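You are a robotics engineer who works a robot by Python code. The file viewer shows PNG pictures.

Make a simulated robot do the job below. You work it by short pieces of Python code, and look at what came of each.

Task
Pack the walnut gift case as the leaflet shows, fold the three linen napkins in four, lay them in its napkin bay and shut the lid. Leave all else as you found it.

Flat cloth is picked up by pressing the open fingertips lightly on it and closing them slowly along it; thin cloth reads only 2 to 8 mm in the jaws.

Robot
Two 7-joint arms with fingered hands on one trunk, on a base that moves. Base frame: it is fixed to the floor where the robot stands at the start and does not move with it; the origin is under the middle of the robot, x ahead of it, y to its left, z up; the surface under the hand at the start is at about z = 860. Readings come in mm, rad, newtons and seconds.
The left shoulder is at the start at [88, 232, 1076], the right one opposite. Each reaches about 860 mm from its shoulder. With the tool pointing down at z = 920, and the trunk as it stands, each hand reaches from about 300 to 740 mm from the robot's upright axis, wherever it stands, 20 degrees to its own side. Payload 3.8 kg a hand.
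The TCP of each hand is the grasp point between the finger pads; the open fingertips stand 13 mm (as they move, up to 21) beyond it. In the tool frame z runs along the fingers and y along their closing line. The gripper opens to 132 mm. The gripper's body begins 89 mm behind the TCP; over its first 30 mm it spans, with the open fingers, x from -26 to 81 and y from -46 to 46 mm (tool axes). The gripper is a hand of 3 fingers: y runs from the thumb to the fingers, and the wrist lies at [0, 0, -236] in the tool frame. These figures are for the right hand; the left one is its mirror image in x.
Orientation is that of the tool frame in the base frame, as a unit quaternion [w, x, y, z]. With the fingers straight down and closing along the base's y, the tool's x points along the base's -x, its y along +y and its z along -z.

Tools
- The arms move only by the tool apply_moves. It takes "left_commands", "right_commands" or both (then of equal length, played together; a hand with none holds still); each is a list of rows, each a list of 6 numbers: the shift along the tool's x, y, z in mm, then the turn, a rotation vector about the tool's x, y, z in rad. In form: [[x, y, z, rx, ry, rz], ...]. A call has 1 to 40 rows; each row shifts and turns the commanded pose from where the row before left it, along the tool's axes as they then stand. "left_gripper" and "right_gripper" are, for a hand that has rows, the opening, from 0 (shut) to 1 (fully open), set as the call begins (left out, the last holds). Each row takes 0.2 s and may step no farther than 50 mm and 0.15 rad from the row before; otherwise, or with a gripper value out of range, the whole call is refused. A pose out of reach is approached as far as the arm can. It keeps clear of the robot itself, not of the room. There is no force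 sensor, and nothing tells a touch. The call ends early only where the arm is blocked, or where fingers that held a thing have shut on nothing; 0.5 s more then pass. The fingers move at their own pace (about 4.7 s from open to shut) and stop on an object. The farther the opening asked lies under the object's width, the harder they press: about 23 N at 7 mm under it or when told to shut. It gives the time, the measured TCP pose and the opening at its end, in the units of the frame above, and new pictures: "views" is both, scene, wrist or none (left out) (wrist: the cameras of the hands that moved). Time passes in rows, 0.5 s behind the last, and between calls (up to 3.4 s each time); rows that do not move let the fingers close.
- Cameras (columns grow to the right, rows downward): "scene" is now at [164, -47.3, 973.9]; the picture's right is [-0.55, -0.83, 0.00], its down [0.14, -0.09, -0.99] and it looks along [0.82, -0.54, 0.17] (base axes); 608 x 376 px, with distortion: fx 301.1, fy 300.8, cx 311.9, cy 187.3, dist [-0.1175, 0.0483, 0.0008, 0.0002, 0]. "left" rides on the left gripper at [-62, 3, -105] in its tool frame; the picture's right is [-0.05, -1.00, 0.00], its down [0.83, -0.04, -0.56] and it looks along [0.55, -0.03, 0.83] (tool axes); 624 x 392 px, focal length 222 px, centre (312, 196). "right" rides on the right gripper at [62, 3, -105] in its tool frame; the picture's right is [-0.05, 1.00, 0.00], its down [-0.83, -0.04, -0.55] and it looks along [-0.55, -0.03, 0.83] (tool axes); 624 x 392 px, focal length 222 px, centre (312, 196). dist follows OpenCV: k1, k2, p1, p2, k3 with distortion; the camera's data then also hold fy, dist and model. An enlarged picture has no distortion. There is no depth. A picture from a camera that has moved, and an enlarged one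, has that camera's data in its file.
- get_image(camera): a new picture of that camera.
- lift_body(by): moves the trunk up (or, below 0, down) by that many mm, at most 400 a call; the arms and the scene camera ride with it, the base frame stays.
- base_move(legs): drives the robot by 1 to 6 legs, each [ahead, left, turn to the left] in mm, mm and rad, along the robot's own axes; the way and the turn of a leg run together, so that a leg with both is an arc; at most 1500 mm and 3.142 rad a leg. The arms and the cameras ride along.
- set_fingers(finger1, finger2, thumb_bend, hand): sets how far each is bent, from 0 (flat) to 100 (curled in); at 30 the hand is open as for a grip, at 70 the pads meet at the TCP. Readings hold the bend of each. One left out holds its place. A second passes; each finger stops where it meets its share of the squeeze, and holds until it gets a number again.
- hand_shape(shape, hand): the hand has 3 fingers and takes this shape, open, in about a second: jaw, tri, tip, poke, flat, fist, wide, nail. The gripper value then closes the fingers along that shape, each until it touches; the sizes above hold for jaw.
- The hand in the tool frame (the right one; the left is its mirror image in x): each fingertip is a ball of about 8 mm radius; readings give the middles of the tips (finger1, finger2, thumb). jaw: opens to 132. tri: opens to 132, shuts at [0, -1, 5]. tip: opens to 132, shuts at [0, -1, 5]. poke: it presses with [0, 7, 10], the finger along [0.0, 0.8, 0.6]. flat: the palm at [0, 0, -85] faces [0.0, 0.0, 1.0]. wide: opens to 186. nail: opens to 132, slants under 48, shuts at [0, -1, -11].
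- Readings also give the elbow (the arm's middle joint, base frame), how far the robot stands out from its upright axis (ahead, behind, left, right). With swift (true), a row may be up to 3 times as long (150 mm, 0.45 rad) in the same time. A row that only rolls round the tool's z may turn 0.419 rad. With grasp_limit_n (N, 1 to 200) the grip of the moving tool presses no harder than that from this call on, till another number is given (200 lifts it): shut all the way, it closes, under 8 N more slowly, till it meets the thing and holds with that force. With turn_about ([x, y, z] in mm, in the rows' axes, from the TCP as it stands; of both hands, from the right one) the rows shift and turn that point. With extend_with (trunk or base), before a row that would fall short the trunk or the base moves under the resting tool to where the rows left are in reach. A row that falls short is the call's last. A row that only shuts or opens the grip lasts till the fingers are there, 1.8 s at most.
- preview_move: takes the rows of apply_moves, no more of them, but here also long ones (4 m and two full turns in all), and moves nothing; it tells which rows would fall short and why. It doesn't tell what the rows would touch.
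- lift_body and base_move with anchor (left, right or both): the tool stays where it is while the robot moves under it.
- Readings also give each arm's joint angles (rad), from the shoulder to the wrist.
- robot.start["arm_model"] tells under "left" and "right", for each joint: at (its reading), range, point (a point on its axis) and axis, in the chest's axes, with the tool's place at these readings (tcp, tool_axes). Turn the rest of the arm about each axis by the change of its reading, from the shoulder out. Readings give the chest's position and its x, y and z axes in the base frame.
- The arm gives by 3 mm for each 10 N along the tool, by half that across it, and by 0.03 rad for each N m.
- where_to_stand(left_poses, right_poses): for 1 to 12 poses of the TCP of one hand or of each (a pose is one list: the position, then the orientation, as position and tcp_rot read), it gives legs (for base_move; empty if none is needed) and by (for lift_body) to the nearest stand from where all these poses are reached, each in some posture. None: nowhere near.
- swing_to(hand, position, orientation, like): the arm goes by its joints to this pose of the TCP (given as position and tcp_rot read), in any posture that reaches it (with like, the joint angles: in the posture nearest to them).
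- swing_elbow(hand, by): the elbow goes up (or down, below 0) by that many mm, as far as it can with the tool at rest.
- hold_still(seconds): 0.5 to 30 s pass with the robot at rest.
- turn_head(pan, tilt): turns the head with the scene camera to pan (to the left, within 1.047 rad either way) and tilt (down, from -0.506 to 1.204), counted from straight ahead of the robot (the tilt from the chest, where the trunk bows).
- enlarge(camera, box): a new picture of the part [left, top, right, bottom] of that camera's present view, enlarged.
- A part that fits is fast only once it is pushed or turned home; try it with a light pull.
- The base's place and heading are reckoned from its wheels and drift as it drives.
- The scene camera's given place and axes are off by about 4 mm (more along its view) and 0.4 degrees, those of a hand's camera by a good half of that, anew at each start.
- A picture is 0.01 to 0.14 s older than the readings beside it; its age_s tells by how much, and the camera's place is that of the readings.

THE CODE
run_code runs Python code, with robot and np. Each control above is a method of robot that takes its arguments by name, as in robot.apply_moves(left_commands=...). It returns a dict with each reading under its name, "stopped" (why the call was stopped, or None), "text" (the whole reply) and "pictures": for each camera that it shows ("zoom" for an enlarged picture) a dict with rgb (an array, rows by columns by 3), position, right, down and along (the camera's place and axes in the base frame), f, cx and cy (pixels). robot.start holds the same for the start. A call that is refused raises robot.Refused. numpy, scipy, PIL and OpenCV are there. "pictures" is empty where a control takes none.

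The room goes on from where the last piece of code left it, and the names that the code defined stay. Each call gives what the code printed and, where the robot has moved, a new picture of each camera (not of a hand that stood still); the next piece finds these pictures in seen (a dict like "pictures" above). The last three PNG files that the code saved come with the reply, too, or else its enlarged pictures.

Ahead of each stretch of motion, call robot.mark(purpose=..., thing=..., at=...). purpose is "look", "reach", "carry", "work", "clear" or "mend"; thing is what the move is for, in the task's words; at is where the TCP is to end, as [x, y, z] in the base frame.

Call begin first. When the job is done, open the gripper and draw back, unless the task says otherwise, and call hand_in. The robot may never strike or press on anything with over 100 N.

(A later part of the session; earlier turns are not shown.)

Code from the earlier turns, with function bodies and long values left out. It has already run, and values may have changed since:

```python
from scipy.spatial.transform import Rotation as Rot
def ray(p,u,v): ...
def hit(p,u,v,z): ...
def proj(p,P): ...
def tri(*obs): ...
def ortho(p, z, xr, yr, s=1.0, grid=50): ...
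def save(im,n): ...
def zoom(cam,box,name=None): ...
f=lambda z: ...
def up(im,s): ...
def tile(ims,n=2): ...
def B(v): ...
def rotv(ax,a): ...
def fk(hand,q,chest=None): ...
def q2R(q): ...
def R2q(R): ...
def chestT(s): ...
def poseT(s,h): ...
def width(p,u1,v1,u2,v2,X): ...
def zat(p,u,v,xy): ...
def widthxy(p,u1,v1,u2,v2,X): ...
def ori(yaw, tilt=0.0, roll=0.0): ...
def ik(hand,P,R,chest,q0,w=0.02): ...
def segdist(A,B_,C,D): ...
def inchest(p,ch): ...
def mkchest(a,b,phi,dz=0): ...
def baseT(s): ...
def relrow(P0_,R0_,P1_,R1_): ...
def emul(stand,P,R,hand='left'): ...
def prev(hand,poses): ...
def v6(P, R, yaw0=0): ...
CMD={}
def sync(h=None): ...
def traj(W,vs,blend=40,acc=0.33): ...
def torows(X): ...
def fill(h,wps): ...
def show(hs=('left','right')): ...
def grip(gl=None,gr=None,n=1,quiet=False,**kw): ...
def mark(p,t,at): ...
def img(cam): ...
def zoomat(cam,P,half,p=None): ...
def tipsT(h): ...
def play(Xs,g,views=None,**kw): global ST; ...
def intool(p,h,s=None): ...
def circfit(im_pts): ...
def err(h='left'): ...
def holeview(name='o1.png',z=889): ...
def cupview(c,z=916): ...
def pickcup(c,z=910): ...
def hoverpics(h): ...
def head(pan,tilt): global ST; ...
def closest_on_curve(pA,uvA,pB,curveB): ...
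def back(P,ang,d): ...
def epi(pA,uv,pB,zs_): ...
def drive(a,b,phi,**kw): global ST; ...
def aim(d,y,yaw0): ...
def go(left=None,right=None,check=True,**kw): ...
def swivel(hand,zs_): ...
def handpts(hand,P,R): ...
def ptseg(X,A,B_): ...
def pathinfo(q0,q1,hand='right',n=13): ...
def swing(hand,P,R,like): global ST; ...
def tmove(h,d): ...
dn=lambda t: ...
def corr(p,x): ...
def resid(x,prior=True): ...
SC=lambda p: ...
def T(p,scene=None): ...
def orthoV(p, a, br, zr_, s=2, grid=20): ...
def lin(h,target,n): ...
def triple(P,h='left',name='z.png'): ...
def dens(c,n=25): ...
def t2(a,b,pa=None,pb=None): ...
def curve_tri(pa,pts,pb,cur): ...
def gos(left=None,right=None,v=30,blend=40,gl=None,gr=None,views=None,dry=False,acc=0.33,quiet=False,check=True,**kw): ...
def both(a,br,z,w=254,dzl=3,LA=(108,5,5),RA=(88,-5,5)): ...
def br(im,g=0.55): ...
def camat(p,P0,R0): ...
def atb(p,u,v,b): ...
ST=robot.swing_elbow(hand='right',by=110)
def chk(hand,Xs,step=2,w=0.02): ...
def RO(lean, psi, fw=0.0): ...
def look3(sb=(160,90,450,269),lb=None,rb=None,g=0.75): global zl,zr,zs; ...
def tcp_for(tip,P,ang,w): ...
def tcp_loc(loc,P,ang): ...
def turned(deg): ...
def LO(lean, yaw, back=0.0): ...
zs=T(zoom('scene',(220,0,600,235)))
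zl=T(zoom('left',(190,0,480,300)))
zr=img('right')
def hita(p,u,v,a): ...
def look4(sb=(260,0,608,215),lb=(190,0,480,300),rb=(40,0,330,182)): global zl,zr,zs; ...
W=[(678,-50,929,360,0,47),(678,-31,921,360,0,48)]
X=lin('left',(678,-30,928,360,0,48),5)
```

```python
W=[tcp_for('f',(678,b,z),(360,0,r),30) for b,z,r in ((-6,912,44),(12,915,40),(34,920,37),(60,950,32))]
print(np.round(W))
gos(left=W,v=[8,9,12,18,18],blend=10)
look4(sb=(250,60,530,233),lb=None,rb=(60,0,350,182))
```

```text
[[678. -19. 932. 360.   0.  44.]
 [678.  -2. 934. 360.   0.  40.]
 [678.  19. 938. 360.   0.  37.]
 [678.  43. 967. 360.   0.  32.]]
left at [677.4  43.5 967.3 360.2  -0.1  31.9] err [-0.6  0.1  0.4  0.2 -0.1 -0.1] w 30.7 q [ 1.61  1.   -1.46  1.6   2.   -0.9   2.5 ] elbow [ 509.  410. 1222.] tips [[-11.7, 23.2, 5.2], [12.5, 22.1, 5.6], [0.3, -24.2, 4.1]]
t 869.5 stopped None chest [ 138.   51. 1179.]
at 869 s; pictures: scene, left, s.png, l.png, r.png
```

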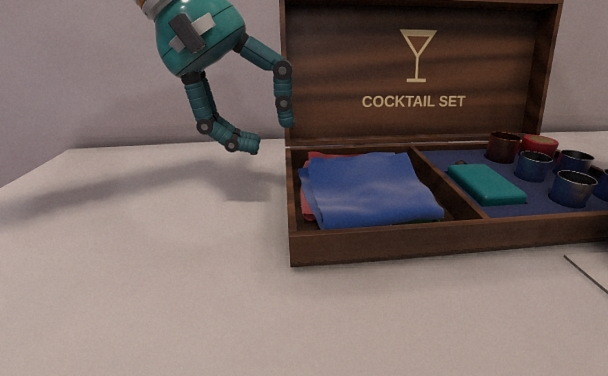

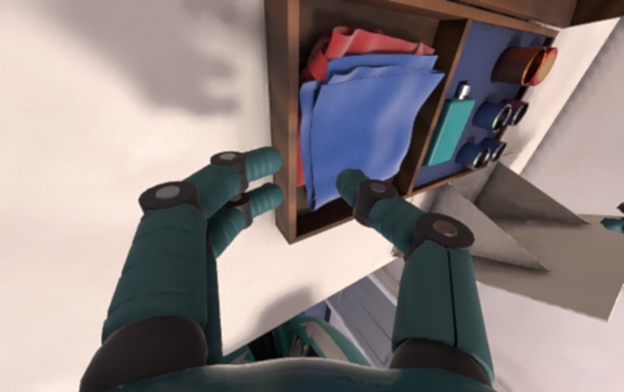

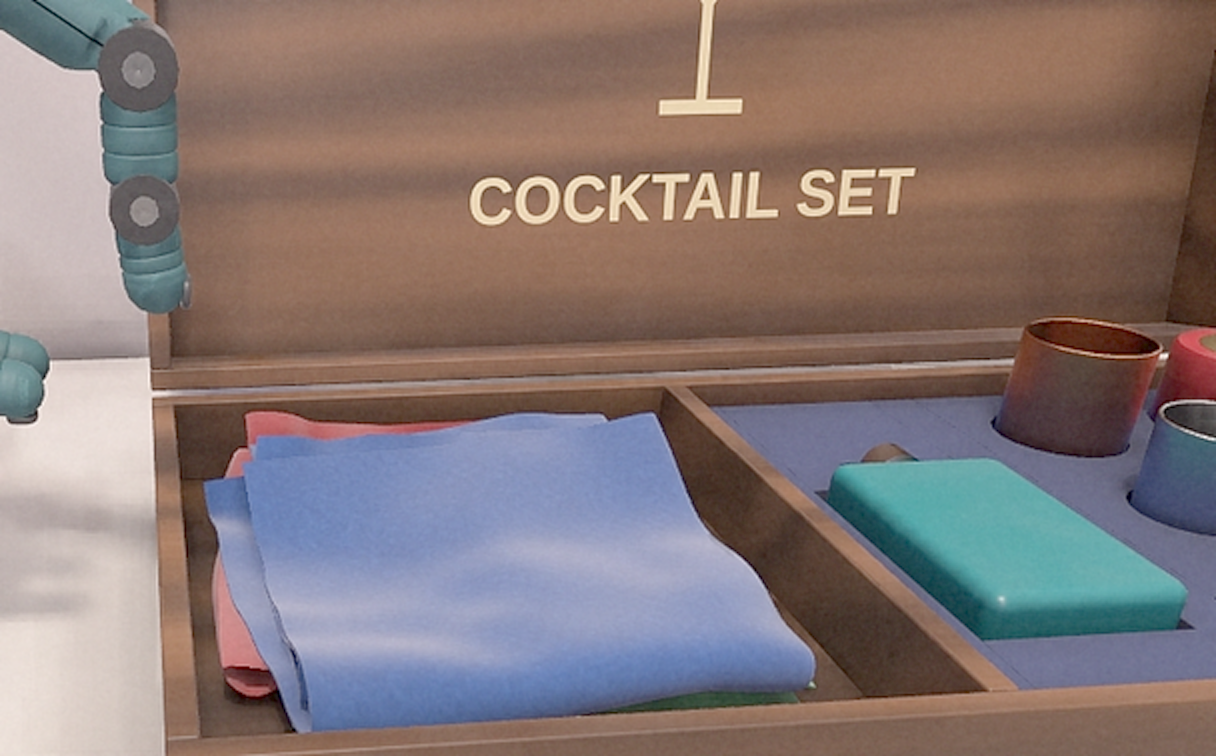

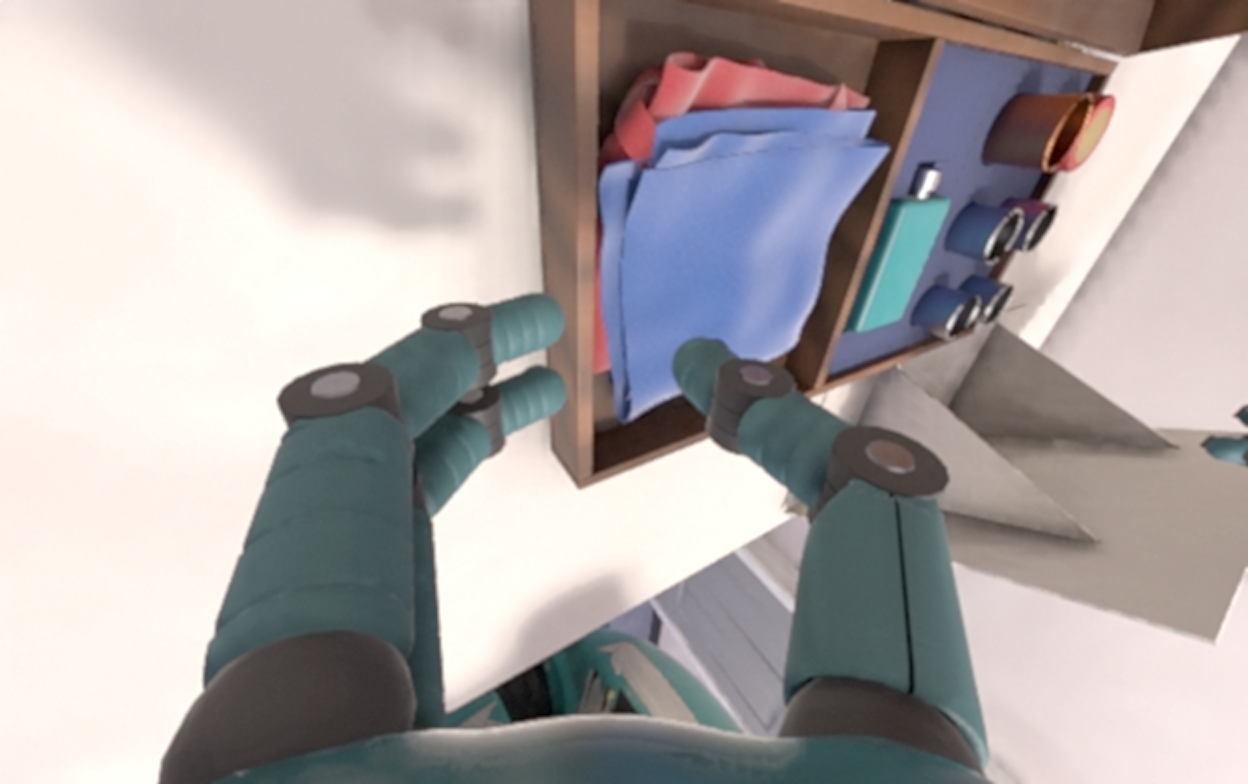

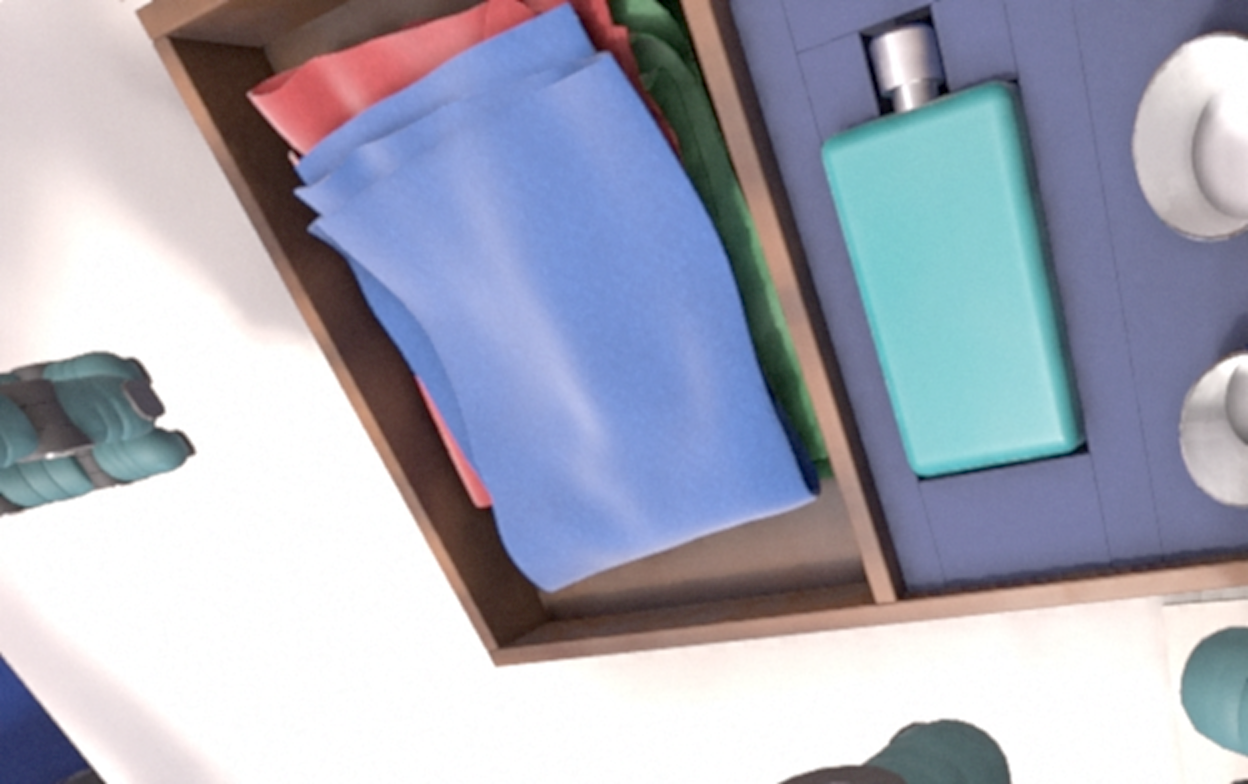

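```python
for n,(a,b) in dict(bFRtop=((653,413),(888,147)),bFR2=((603,415),(877,111)),bP=((205,481),(603,168)),bC=((244,462),(643,172))).items():
    print(n,t2(a,b,zs,zl))
print('red inner spine far',t2((246,412),(248,96),zs,zr),'red centre',t2((235,692),(480,508),zs,zr))
print('blue NL',t2((308,730),(548,590),zs,zr),'blue NR',t2((814,672),(817,495),zs,zr))
z2=T(zoom('left',(290,10,460,117))); save(br(up(z2['rgb'],2),0.55),'l.png')
z3=T(zoom('right',(100,0,240,88))); save(br(up(z3['rgb'],2),0.6),'r.png')
z1=T(zoom('scene',(285,130,455,235))); save(br(up(z1['rgb'],2),0.5),'s.png')
```

```text
bFRtop (array([ 726.57, -146.34,  908.23]), [0.1, 0.1])
bFR2 (array([ 741.28, -134.84,  902.72]), [0.6, 0.6])
bP (array([717.83,  10.25, 894.17]), [1.0, 1.0])
bC (array([717.07,  -3.11, 900.88]), [0.8, 0.8])
red inner spine far (array([750.56,  -7.06, 905.98]), [0.5, 0.5]) red centre (array([618.46,   9.78, 882.09]), [3.9, 3.9])
blue NL (array([585.37,  -7.81, 889.08]), [0.3, 0.3]) blue NR (array([ 602.93, -146.79,  883.91]), [0.0, 0.0])
at 869 s; pictures: l.png, r.png, s.png
```

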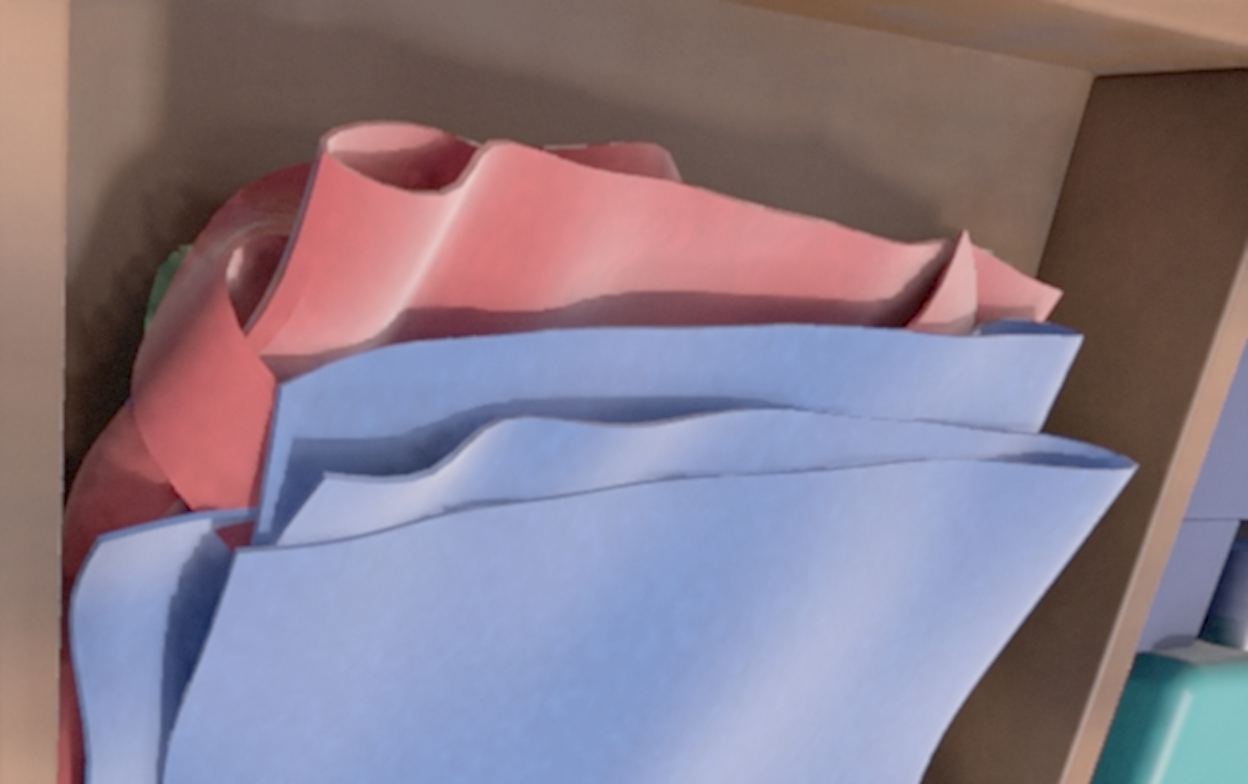

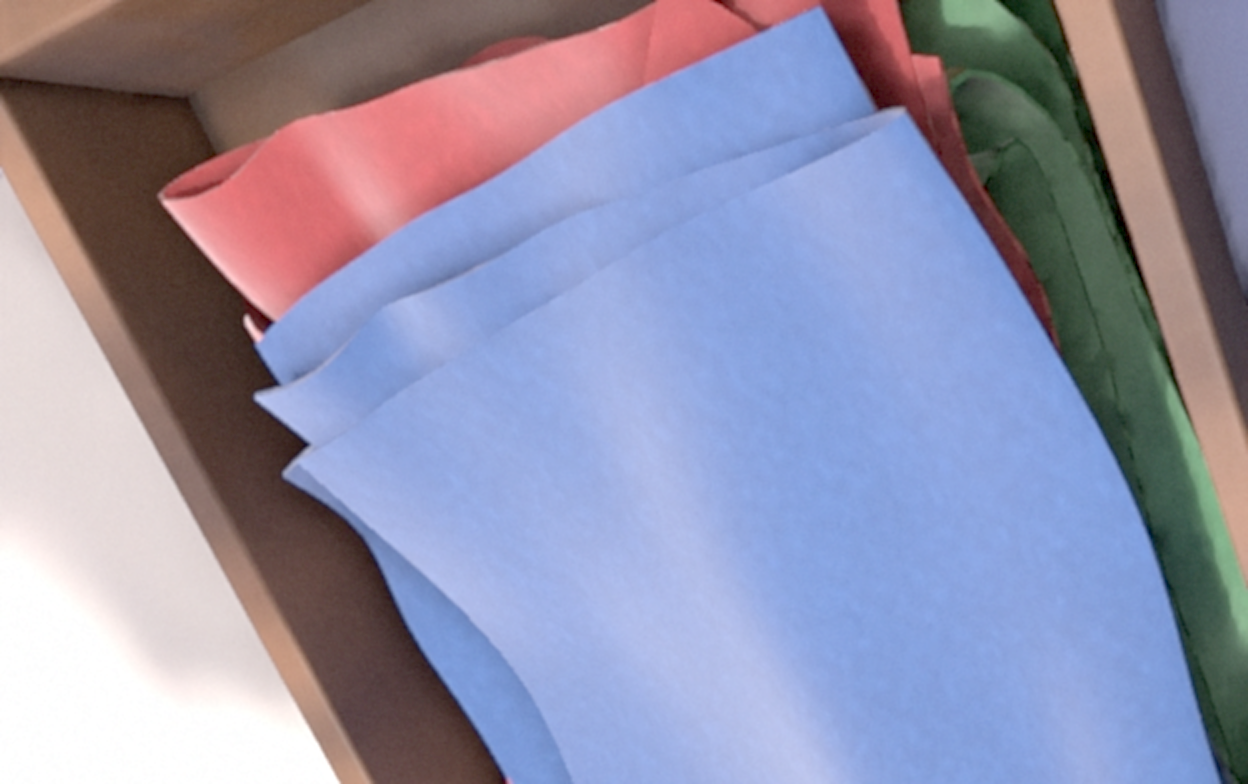

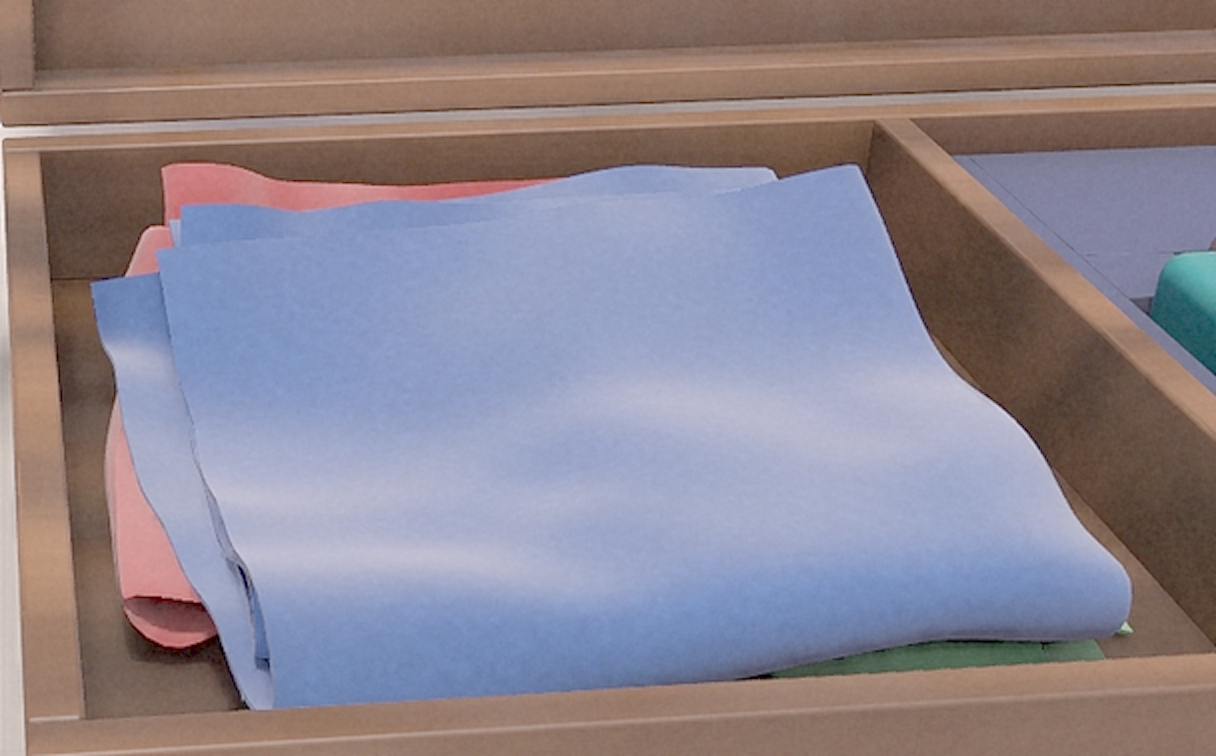

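```python
mark('look','lid',tuple(CMD['left'][:3]))
head(-0.25,0.25)
zs=T(zoom('scene',(130,60,490,282))); save(br(up(zs['rgb'],2),0.6),'s.png')
z1=T(zoom('scene',(260,85,380,159))); save(br(up(z1['rgb'],2),0.55),'l.png')
```

```text
head [-0.248, 0.251] [ 338.64    0.03 1092.23] [ 0.89 -0.37 -0.25]
at 871 s; pictures: scene, s.png, l.png
```

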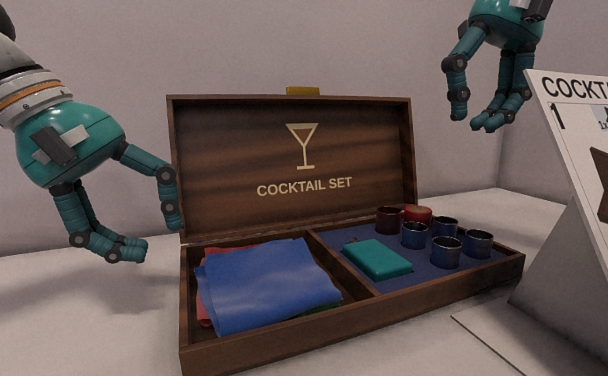

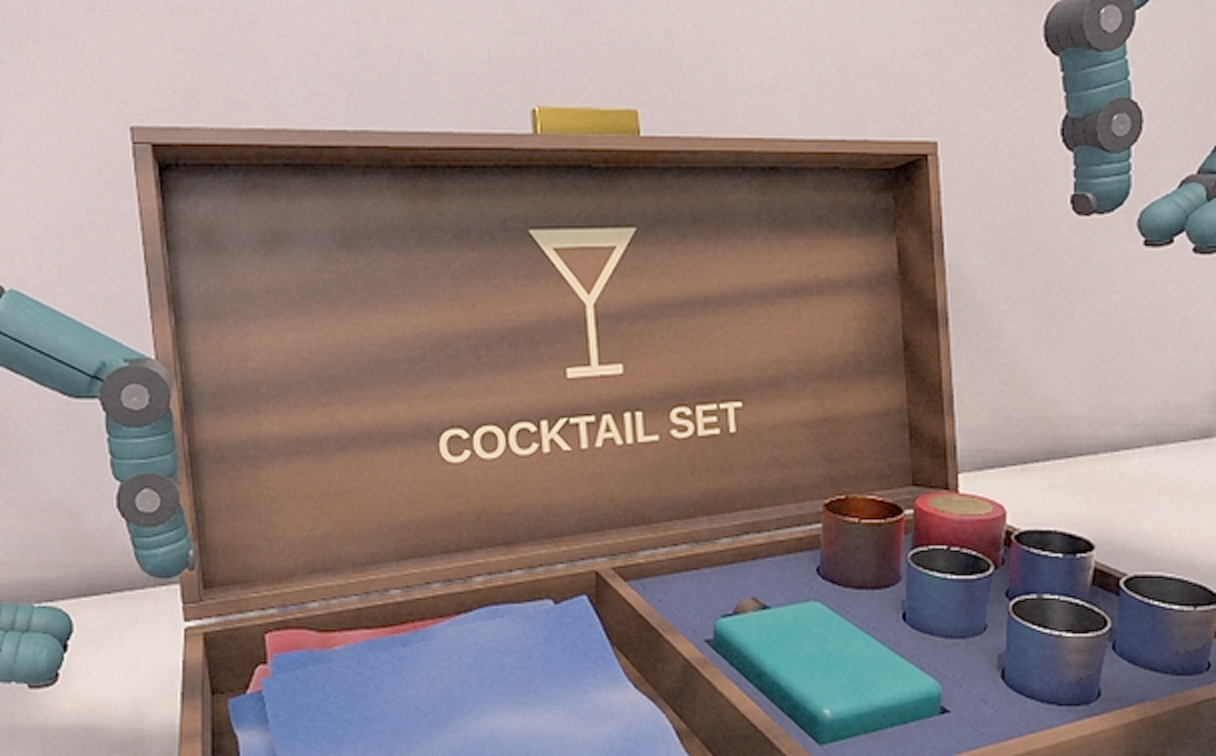

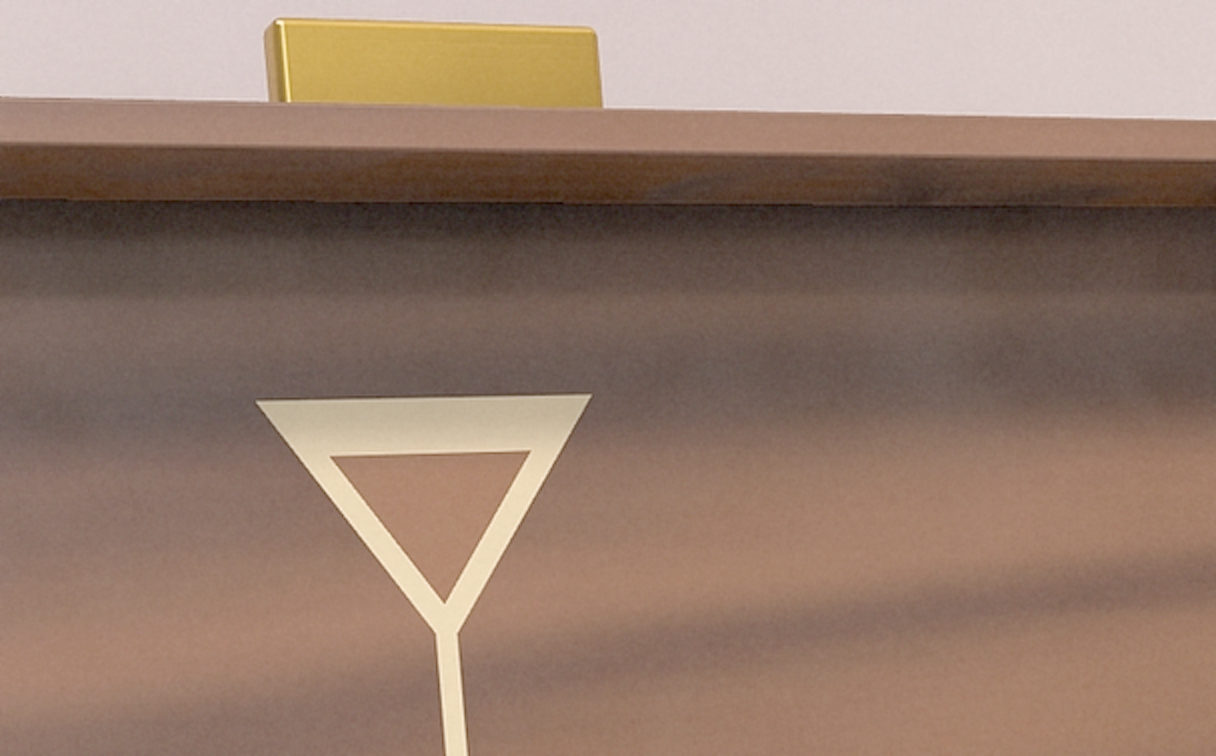

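```python
def hitb(p,u,v,b):
    o,d=ray(p,u/2,v/2); return (o+d*(b-o[1])/d[1]).round(1)
print('rim top L',hita(zs,131,127,832),'rim top R',hitb(zs,937,141,-418),hita(zs,937,141,832))
print('inner panel top R',hitb(zs,897,170,-410),' rim inner top R',hitb(zs,928,155,-410))
print('rim bottom R',hitb(zs,958,500,-418),'rim bottom L',hita(zs,185,618,782),'base far L',hita(zs,186,628,780))
for a in (840,850,860): print(a,'tab',hita(zs,537,108,a),hita(zs,638,110,a))
print('tab side', hita(z1,282,20,845),hita(z1,264,30,845))
zrr=img('right'); save(br(up(zrr['rgb'],2),0.7),'r.png')
print(ST['text'])
```

```text
rim top L [ 832.   26. 1119.] rim top R [ 829.4 -418.  1117.1] [ 832. -420. 1117.]
inner panel top R [ 855.4 -410.  1100.4]  rim inner top R [ 827.1 -410.  1108.8]
rim bottom R [ 785.9 -418.   899.8] rim bottom L [782.  26. 905.] base far L [780.  26. 901.]
840 tab [ 840. -166. 1131.] [ 840. -223. 1132.]
850 tab [ 850. -169. 1132.] [ 850. -227. 1132.]
860 tab [ 860. -172. 1133.] [ 860. -232. 1133.]
tab side [ 845. -167. 1132.] [ 845. -164. 1131.]
t: 870.7
left_position: [642.8, -217.5, 966.8]
left_tcp_rot: [-0.053, 0.185, 0.943, -0.27]
left_width: 30.7
left_shape: tip
left_bend: [61.0, 61.0, 60.0]
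left_fingertips: [[-11.7, 23.2, 5.2], [12.5, 22.1, 5.6], [0.3, -24.2, 4.1]]
left_joint angles: [1.613, 1.004, -1.463, 1.597, 2.004, -0.904, 2.496]
left_elbow: [627.0, 185.9, 1221.8]
right_position: [428.7, -516.4, 1087.7]
right_tcp_rot: [-0.15, 0.95, -0.271, 0.043]
right_width: 21.8
right_shape: jaw
right_bend: [63.0, 63.0, 64.0]
right_fingertips: [[11.3, 18.8, 4.9], [-12.1, 19.9, 6.4], [-0.2, -20.9, 4.0]]
right_joint angles: [2.032, 1.388, -1.813, 1.511, 2.267, -1.353, 1.998]
right_elbow: [95.9, -526.0, 1324.8]
trunk travel left (down, up): [-476.0, 5.0]
robot x, y, heading: [160.0, -10.9, -0.535]
stands out: [600.0, 280.0, 480.0, 550.0]
chest position: [146.6, -5.4, 1179.3]
chest axes: [[0.8495, -0.5061, -0.1488], [0.5118, 0.8591, 0.0], [0.1278, -0.0761, 0.9889]]
head pan, tilt: [-0.248, 0.251]
at 871 s; pictures: r.png
```

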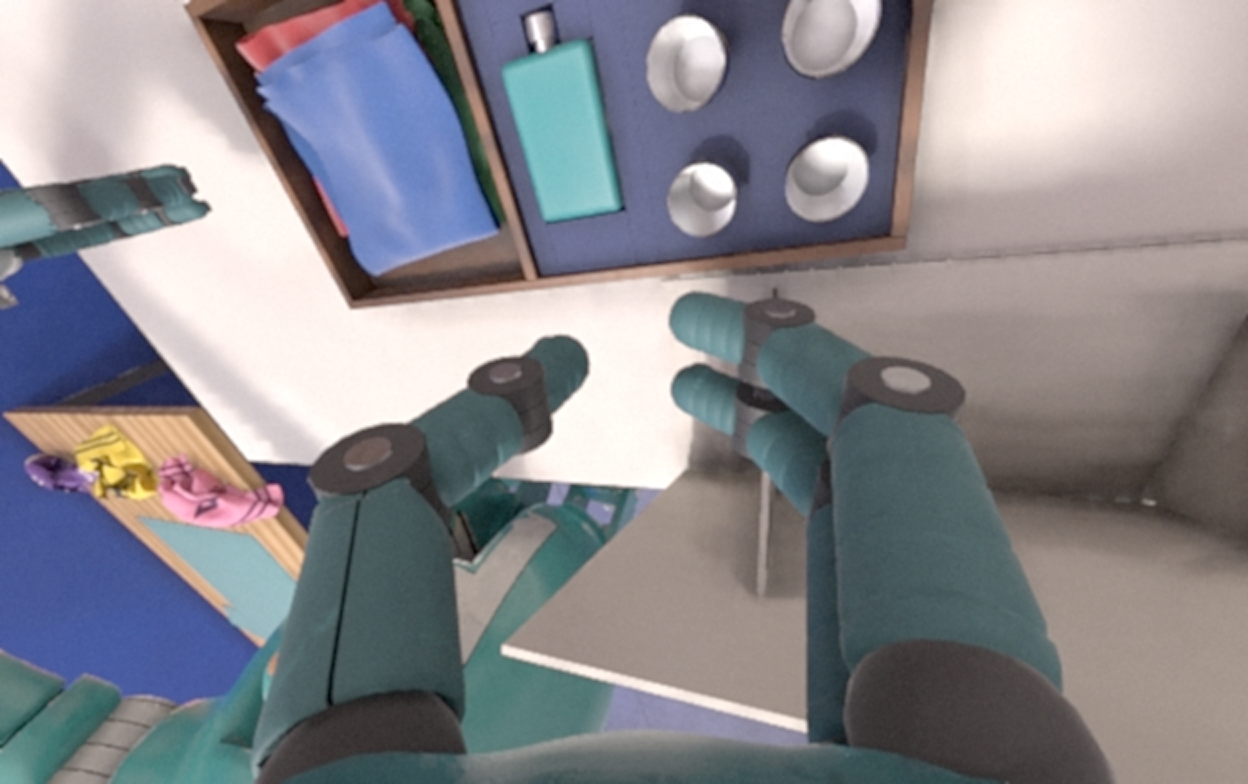

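```python
HG=np.array([782.,901.])
def lidpt(th,r,n,b):
    c,s=np.cos(np.radians(th)),np.sin(np.radians(th))
    return np.array([HG[0]-r*c+n*s,b,HG[1]+r*s+n*c])
def ROL(back,left=0.,yaw=-90):
    z=np.array([np.sin(np.radians(back)),-np.sin(np.radians(left)),0.]); z[2]=-np.sqrt(1-z@z)
    ax=np.cross([0,0,-1.],z); n=np.linalg.norm(ax); Rl=Rot.from_rotvec(ax/n*np.arcsin(n)).as_matrix() if n>1e-9 else np.eye(3)
    return tuple(v6(np.zeros(3),Rl@ori(yaw,0,0),yaw)[3:])
print(ROL(32),ROL(32,12),lidpt(103,239.4,10.4,0))
pre=(832,-195,1172)+ROL(32)
W=[(690,-260,1150,-150,0,0),pre,tcp_for('f',lidpt(103,235,30,-195),ROL(32),50),tcp_for('f',lidpt(88,235,24,-195),ROL(20),34),tcp_for('t',lidpt(77,235,0,-195),ROL(16),11),
   tcp_for('t',lidpt(58,235,2,-192),ROL(30,3),11),tcp_for('t',lidpt(30,235,2,-188),ROL(32,9),50),tcp_for('t',lidpt(0,235,0,-185),ROL(34,12),96)]
print(np.round(W))
Xs=gos(right=W,v=34,blend=10,dry=True); chk('right',Xs['right'],2)
```

```text
(np.float64(-89.99999999999997), np.float64(-1.2722218725854067e-14), np.float64(-31.99999999999999)) (np.float64(-93.5440161324419), np.float64(-11.999999999999991), np.float64(-32.803392247583425)) [ 845.99    0.   1131.92]
[[ 690. -260. 1150. -150.    0.    0.]
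 [ 832. -195. 1172.  -90.   -0.  -32.]
 [ 833. -195. 1110.  -90.   -0.  -32.]
 [ 772. -195. 1133.  -90.    0.  -20.]
 [ 741. -195. 1138.  -90.    0.  -16.]
 [ 669. -192. 1112.  -91.   -3.  -30.]
 [ 605. -186. 1041.  -93.   -9.  -32.]
 [ 591. -181.  936.  -94.  -12.  -35.]]
32 rows: every row is in reach
right 
[ 593. -315. 1087. -190.   -0.   18.] [ 2.03  1.39 -1.81  1.51  2.27 -1.35  2.  ] 0.0 elbow [ 289. -450. 1325.] leaf 103
[ 606. -308. 1095. -184.    1.   16.] [ 2.04  1.32 -1.8   1.45  2.25 -1.4   1.93] 0.0 elbow [ 306. -438. 1329.] leaf 117
[ 635. -291. 1114. -173.    2.   10.] [ 2.07  1.17 -1.78  1.3   2.21 -1.49  1.76] 0.0 elbow [ 343. -405. 1337.] leaf 147
[ 664. -275. 1133. -161.    1.    5.] [ 2.1   1.01 -1.77  1.12  2.16 -1.59  1.56] 0.0 elbow [ 376. -365. 1343.] leaf 176
[ 693. -258. 1151. -149.    0.   -1.] [ 2.12  0.86 -1.77  0.93  2.1  -1.65  1.33] 0.0 elbow [ 402. -322. 1345.] leaf 207
[ 721. -246. 1155. -137.    3.   -7.] [ 2.12  0.81 -1.76  0.92  2.03 -1.57  1.16] 0.0 elbow [ 407. -309. 1346.] leaf 234
[ 749. -233. 1159. -125.    4.  -13.] [ 2.13  0.78 -1.75  0.92  1.96 -1.48  1.  ] 0.0 elbow [ 412. -300. 1346.] leaf 233
[ 777. -220. 1163. -113.    4.  -20.] [ 2.12  0.76 -1.73  0.92  1.9  -1.37  0.83] 0.0 elbow [ 416. -294. 1343.] leaf 230
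[ 805. -207. 1168. -101.    3.  -26.] [ 2.1   0.74 -1.71  0.9   1.86 -1.26  0.64] 0.0 elbow [ 420. -290. 1338.] leaf 224
[ 832. -195. 1165.  -90.    0.  -32.] [ 2.07  0.72 -1.68  0.89  1.82 -1.14  0.45] 0.0 elbow [ 425. -288. 1328.] leaf 212
[ 818. -195. 1116.  -90.    0.  -29.] [ 2.02  0.76 -1.71  1.01  1.81 -1.1   0.52] 0.0 elbow [ 425. -303. 1315.] leaf 195
[ 755. -195. 1136.  -90.    0.  -18.] [ 2.09  0.82 -1.69  1.09  1.92 -1.33  0.52] 0.0 elbow [ 410. -314. 1338.] leaf 222
[ 692. -193. 1120.  -91.   -2.  -26.] [ 2.14  1.06 -1.73  1.65  1.7  -1.17  0.88] 0.0 elbow [ 360. -374. 1355.] leaf 196
[ 641. -189. 1080.  -92.   -6.  -31.] [ 2.13  1.15 -1.77  2.01  1.42 -1.14  1.21] 0.0 elbow [ 342. -396. 1351.] leaf 137
[ 603. -185. 1028.  -93.   -9.  -33.] [ 2.07  1.12 -1.81  2.2   1.2  -1.2   1.46] 0.0 elbow [ 354. -395. 1336.] leaf 107
[ 595. -182.  963.  -93.  -11.  -34.] [ 1.94  1.03 -1.87  2.23  0.97 -1.23  1.65] 0.0 elbow [ 382. -384. 1300.] leaf 103
[ 591. -181.  936.  -94.  -12.  -35.] [ 1.88  0.98 -1.89  2.23  0.88 -1.26  1.72] 0.0 elbow [ 394. -378. 1281.] leaf 88
[ 591. -181.  936.  -94.  -12.  -35.] [ 1.88  0.98 -1.89  2.23  0.88 -1.26  1.72] 0.0 elbow [ 394. -378. 1281.] leaf 88
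at 871 s; pictures: scene
```

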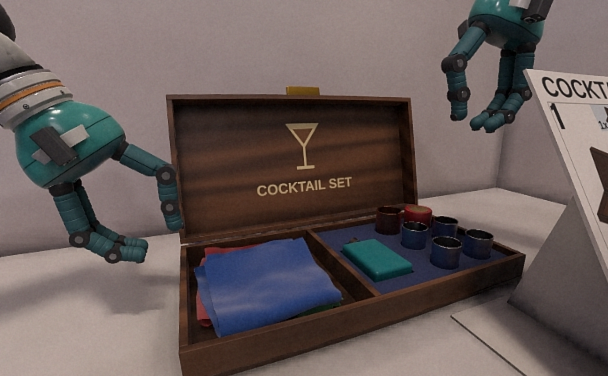

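```python
mark('reach','lid',pre[:3])
Lw=[(662,90,990,360,0,35),(642,135,1012,360,0,38)]
Rw=[(690,-260,1152,-150,0,0),pre]
gos(left=Lw,right=Rw,v=38,blend=40,gr=50,gl=60)
zs=T(zoom('scene',(230,10,410,121))); zr=img('right')
save(br(up(zs['rgb'],2),0.6),'s.png'); save(br(up(zr['rgb'],2),0.7),'r.png')
print(tipsT('right'))
```

```text
left at [ 641.6  135.2 1012.2  360.1   -0.1   37.9] err [-0.4  0.2  0.2  0.1 -0.1 -0.1] w 59.2 q [ 1.52  1.35 -1.36  1.83  2.17 -0.91  2.32] elbow [ 444.  503. 1239.] tips [[-12.1, 38.6, 4.9], [11.6, 37.5, 5.0], [-0.8, -38.6, 4.1]]
right at [ 832.  -194.3 1171.9  -89.9    0.   -31.9] err [ 0.   0.7 -0.1  0.1  0.   0.1] w 48.8 q [ 2.06  0.72 -1.64  0.87  1.8  -1.17  0.44] elbow [ 426. -286. 1327.] tips [[12.0, 32.5, 4.2], [-12.1, 32.9, 5.8], [-0.3, -34.0, 4.1]]
t 874.6 stopped None chest [ 137.   51. 1179.]
[[ 861.84 -182.23 1185.49]
 [ 863.05 -206.33 1184.34]
 [ 805.32 -194.58 1150.47]]
at 875 s; pictures: scene, right, left, s.png, r.png
```

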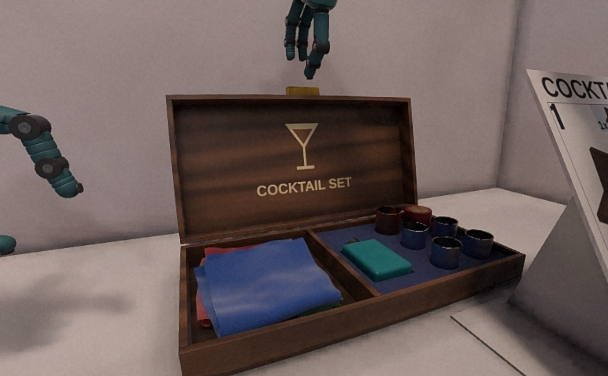

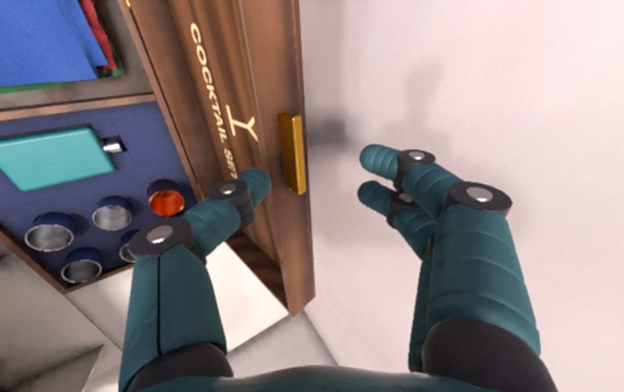

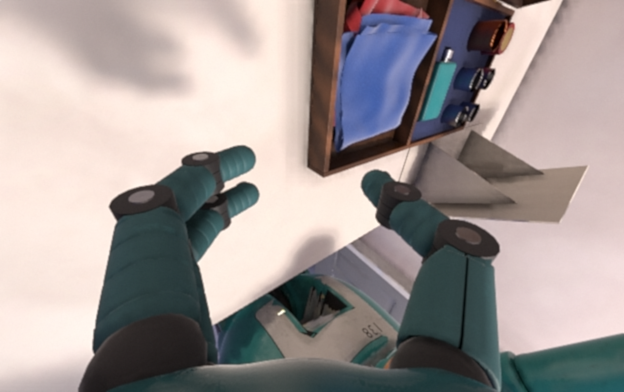

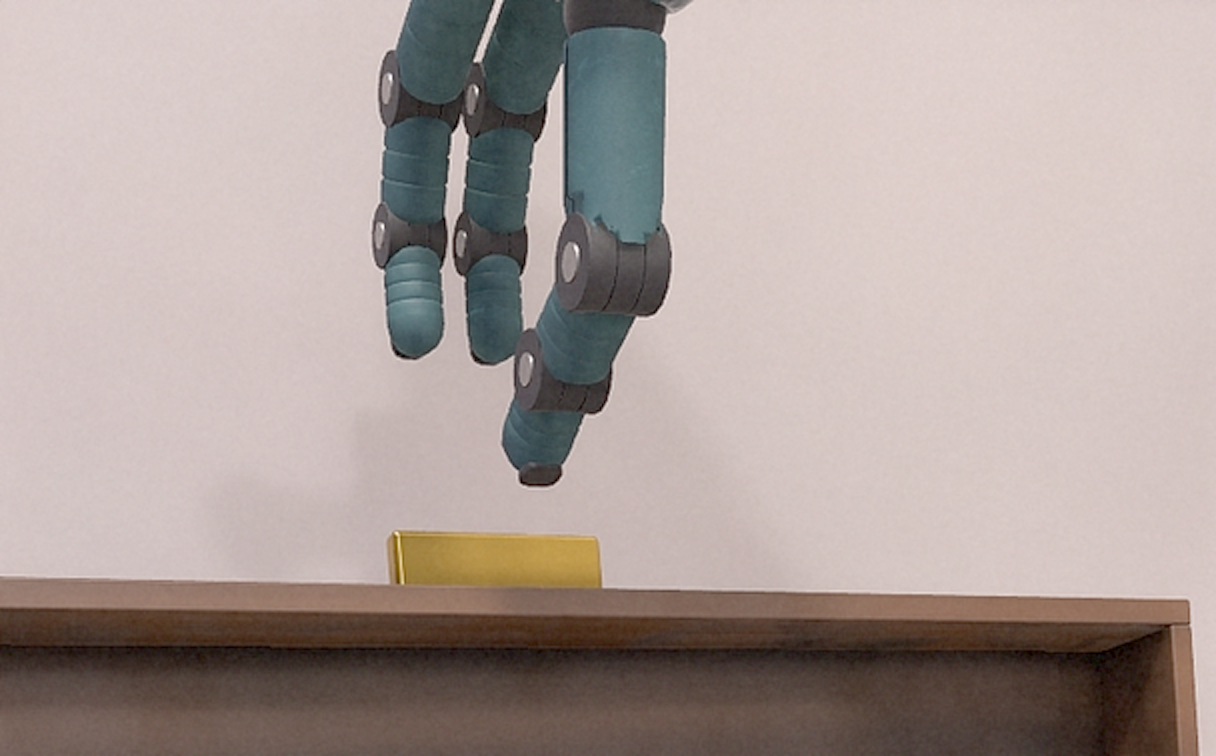

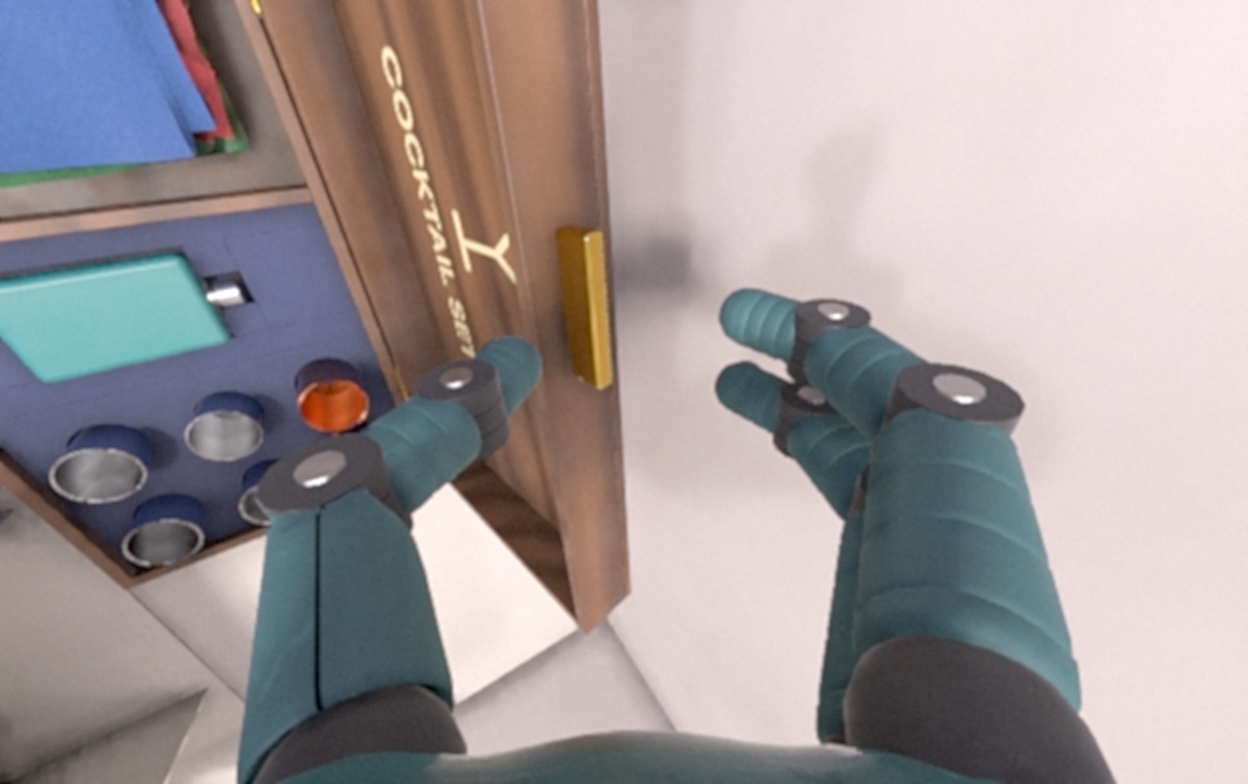

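```python
z3=T(zoom('right',(230,90,350,210))); save(br(up(z3['rgb'],2),0.7),'r.png')
z2=T(zoom('right',(0,0,170,107))); save(br(up(z2['rgb'],2),0.7),'l.png')
```

```text
at 875 s; pictures: r.png, l.png
```

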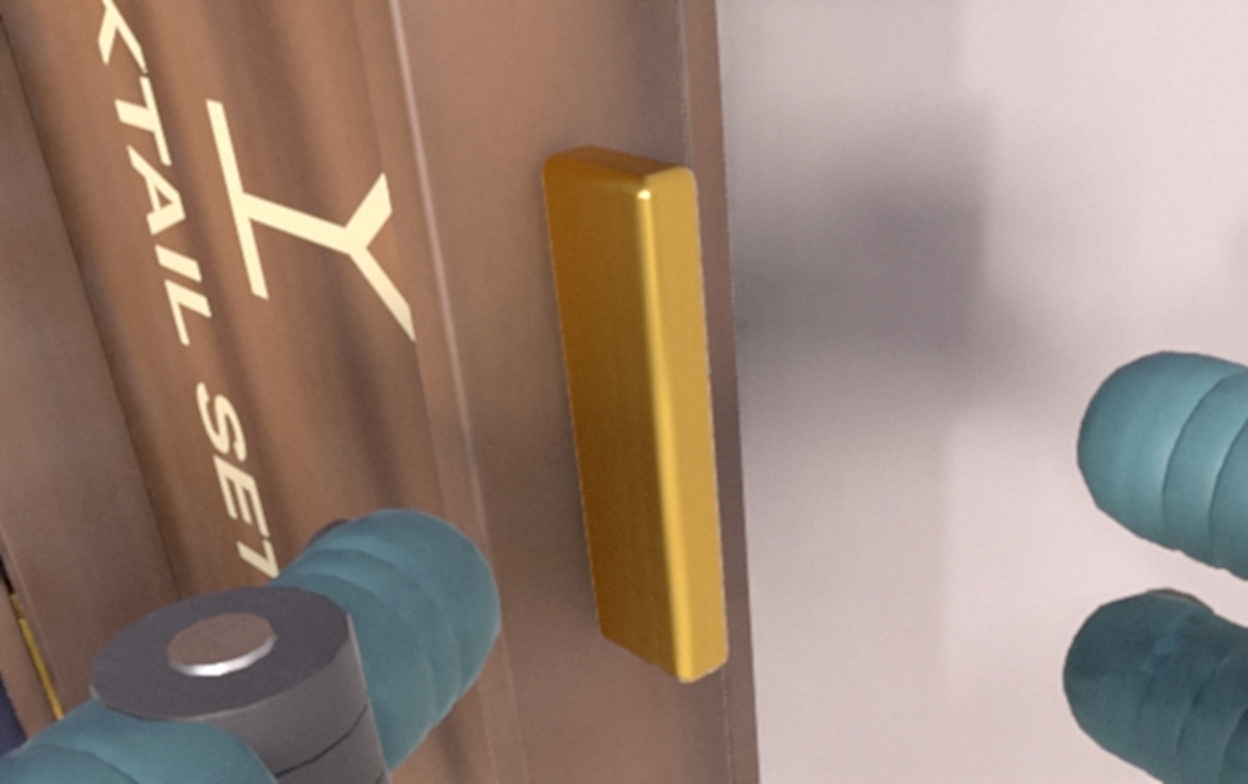

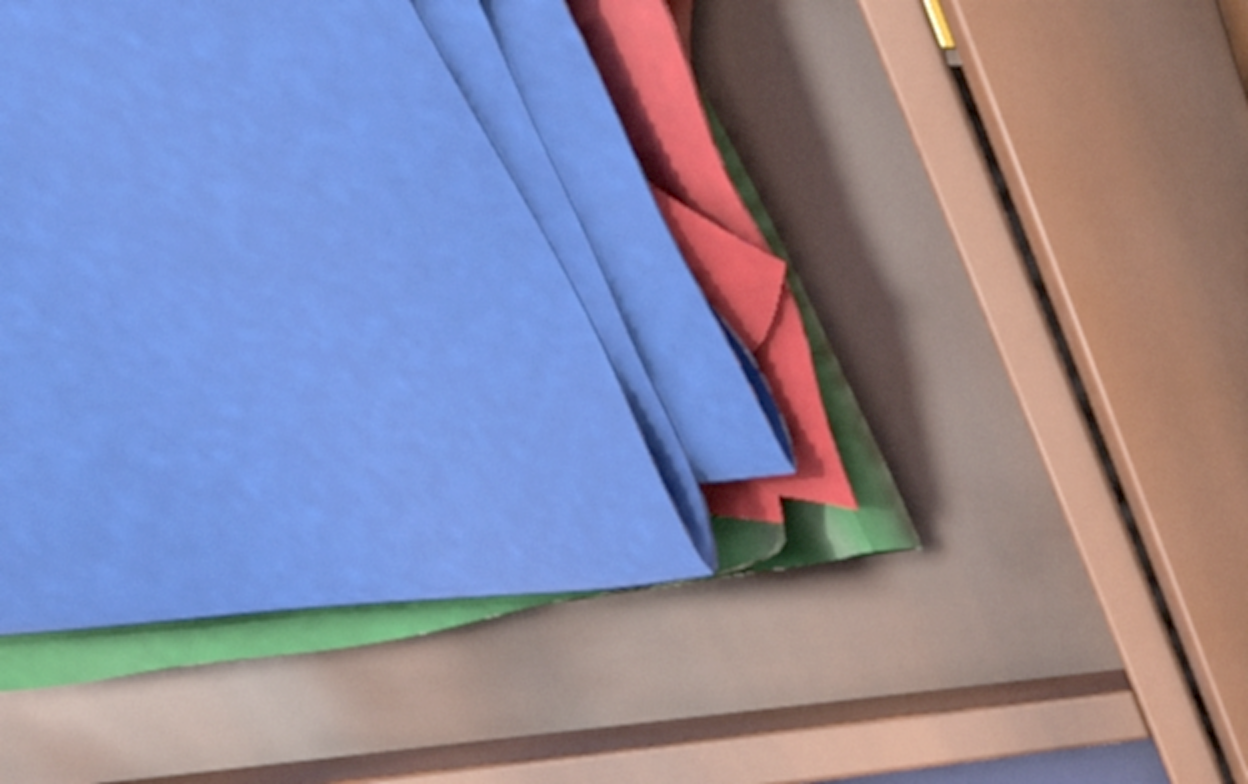

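```python
for n,uv,z in (('A',(786,262),900),('A base',(757,348),896),('A base2',(650,183),898),('B',(856,508),893),('D',(782,523),892),('green',(920,548),875)):
    print(n,hit(z2,uv[0]/2,uv[1]/2,z).round())
tl=t2((398,532),(646,183),zs,z3); tr=t2((598,537),(682,682),zs,z3); print(tl,tr)
bL=tl[0][1]
def lidc(p,th=103):
    c,s=np.cos(np.radians(th)),np.sin(np.radians(th)); d=np.array([p[0],p[2]])-HG
    return np.round([-d[0]*c+d[1]*s,d[0]*s+d[1]*c],1)
for n,uv in (('top front',(646,181)),('top back',(693,168)),('base front',(543,158)),('base back',(590,144))):
    p=hitb(z3,*uv,bL); print(n,p,lidc(p))
print('rim corner',t2((1189,601),(586,632),zs,zr), 'outer corner',hitb(zr,630,591,-419), lidc(hitb(zr,630,591,-419)),lidc(hitb(zr,586,632,-419)))
print('finger tips by pictures',t2((415,333),(1165,445),zs,z3),t2((538,442),(415,590),zs,z3))
```

```text
A [ 750. -110.  900.]
A base [ 741. -120.  896.]
A base2 [ 738. -101.  898.]
B [ 744. -141.  893.]
D [ 734. -142.  892.]
green [ 748. -148.  875.]
(array([ 844.83, -167.83, 1132.41]), [0.9, 0.9]) (array([ 843.17, -225.11, 1132.51]), [0.9, 0.9])
top front [ 843.3 -167.8 1135.1] [241.9   7.1]
top back [ 849.  -167.8 1134. ] [242.1  12.9]
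base front [ 839.7 -167.8 1119.5] [225.9   7.1]
base back [ 846.  -167.8 1117.5] [225.3  13.7]
rim corner (array([ 825.81, -414.19, 1115.42]), [1.0, 1.0]) outer corner [ 866.2 -419.  1103.6] [216.3  36.5] [215.6  -3.4]
finger tips by pictures (array([ 863.08, -180.99, 1185.32]), [1.8, 1.8]) (array([ 808.97, -192.8 , 1151.85]), [0.2, 0.2])
at 875 s; pictures: none, as the robot has not moved
```

```python
bT=-194
P0=tcp_for('f',lidpt(102,257,33,bT),ROL(32),50); P1=tcp_for('f',lidpt(102,235.5,31,bT),ROL(32),50)
mark('reach','lid',P1[:3])
gos(right=[P0,P1],v=[12,7,7],blend=10)
def look5(sb=(230,10,410,121),rb=(200,90,440,260)):
    global zs,zr
    zs=T(zoom('scene',sb)); zr=T(zoom('right',rb))
    save(br(up(zs['rgb'],2),0.6),'s.png'); save(br(up(zr['rgb'],2),0.7),'r.png')
look5(); print(tipsT('right'))
```

```text
right at [ 830.3 -194.6 1112.5  -90.1   -0.   -32. ] err [-0.  -0.6  0.4 -0.1 -0.   0. ] w 48.8 q [ 2.    0.76 -1.7   1.01  1.75 -1.05  0.55] elbow [ 428. -304. 1309.] tips [[12.0, 32.5, 4.2], [-12.1, 32.9, 5.8], [-0.3, -34.0, 4.1]]
t 876.3 stopped None chest [ 138.   51. 1179.]
[[ 860.17 -182.7  1126.15]
 [ 861.29 -206.8  1125.01]
 [ 803.68 -194.86 1091.01]]
at 876 s; pictures: scene, right, s.png, r.png
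```

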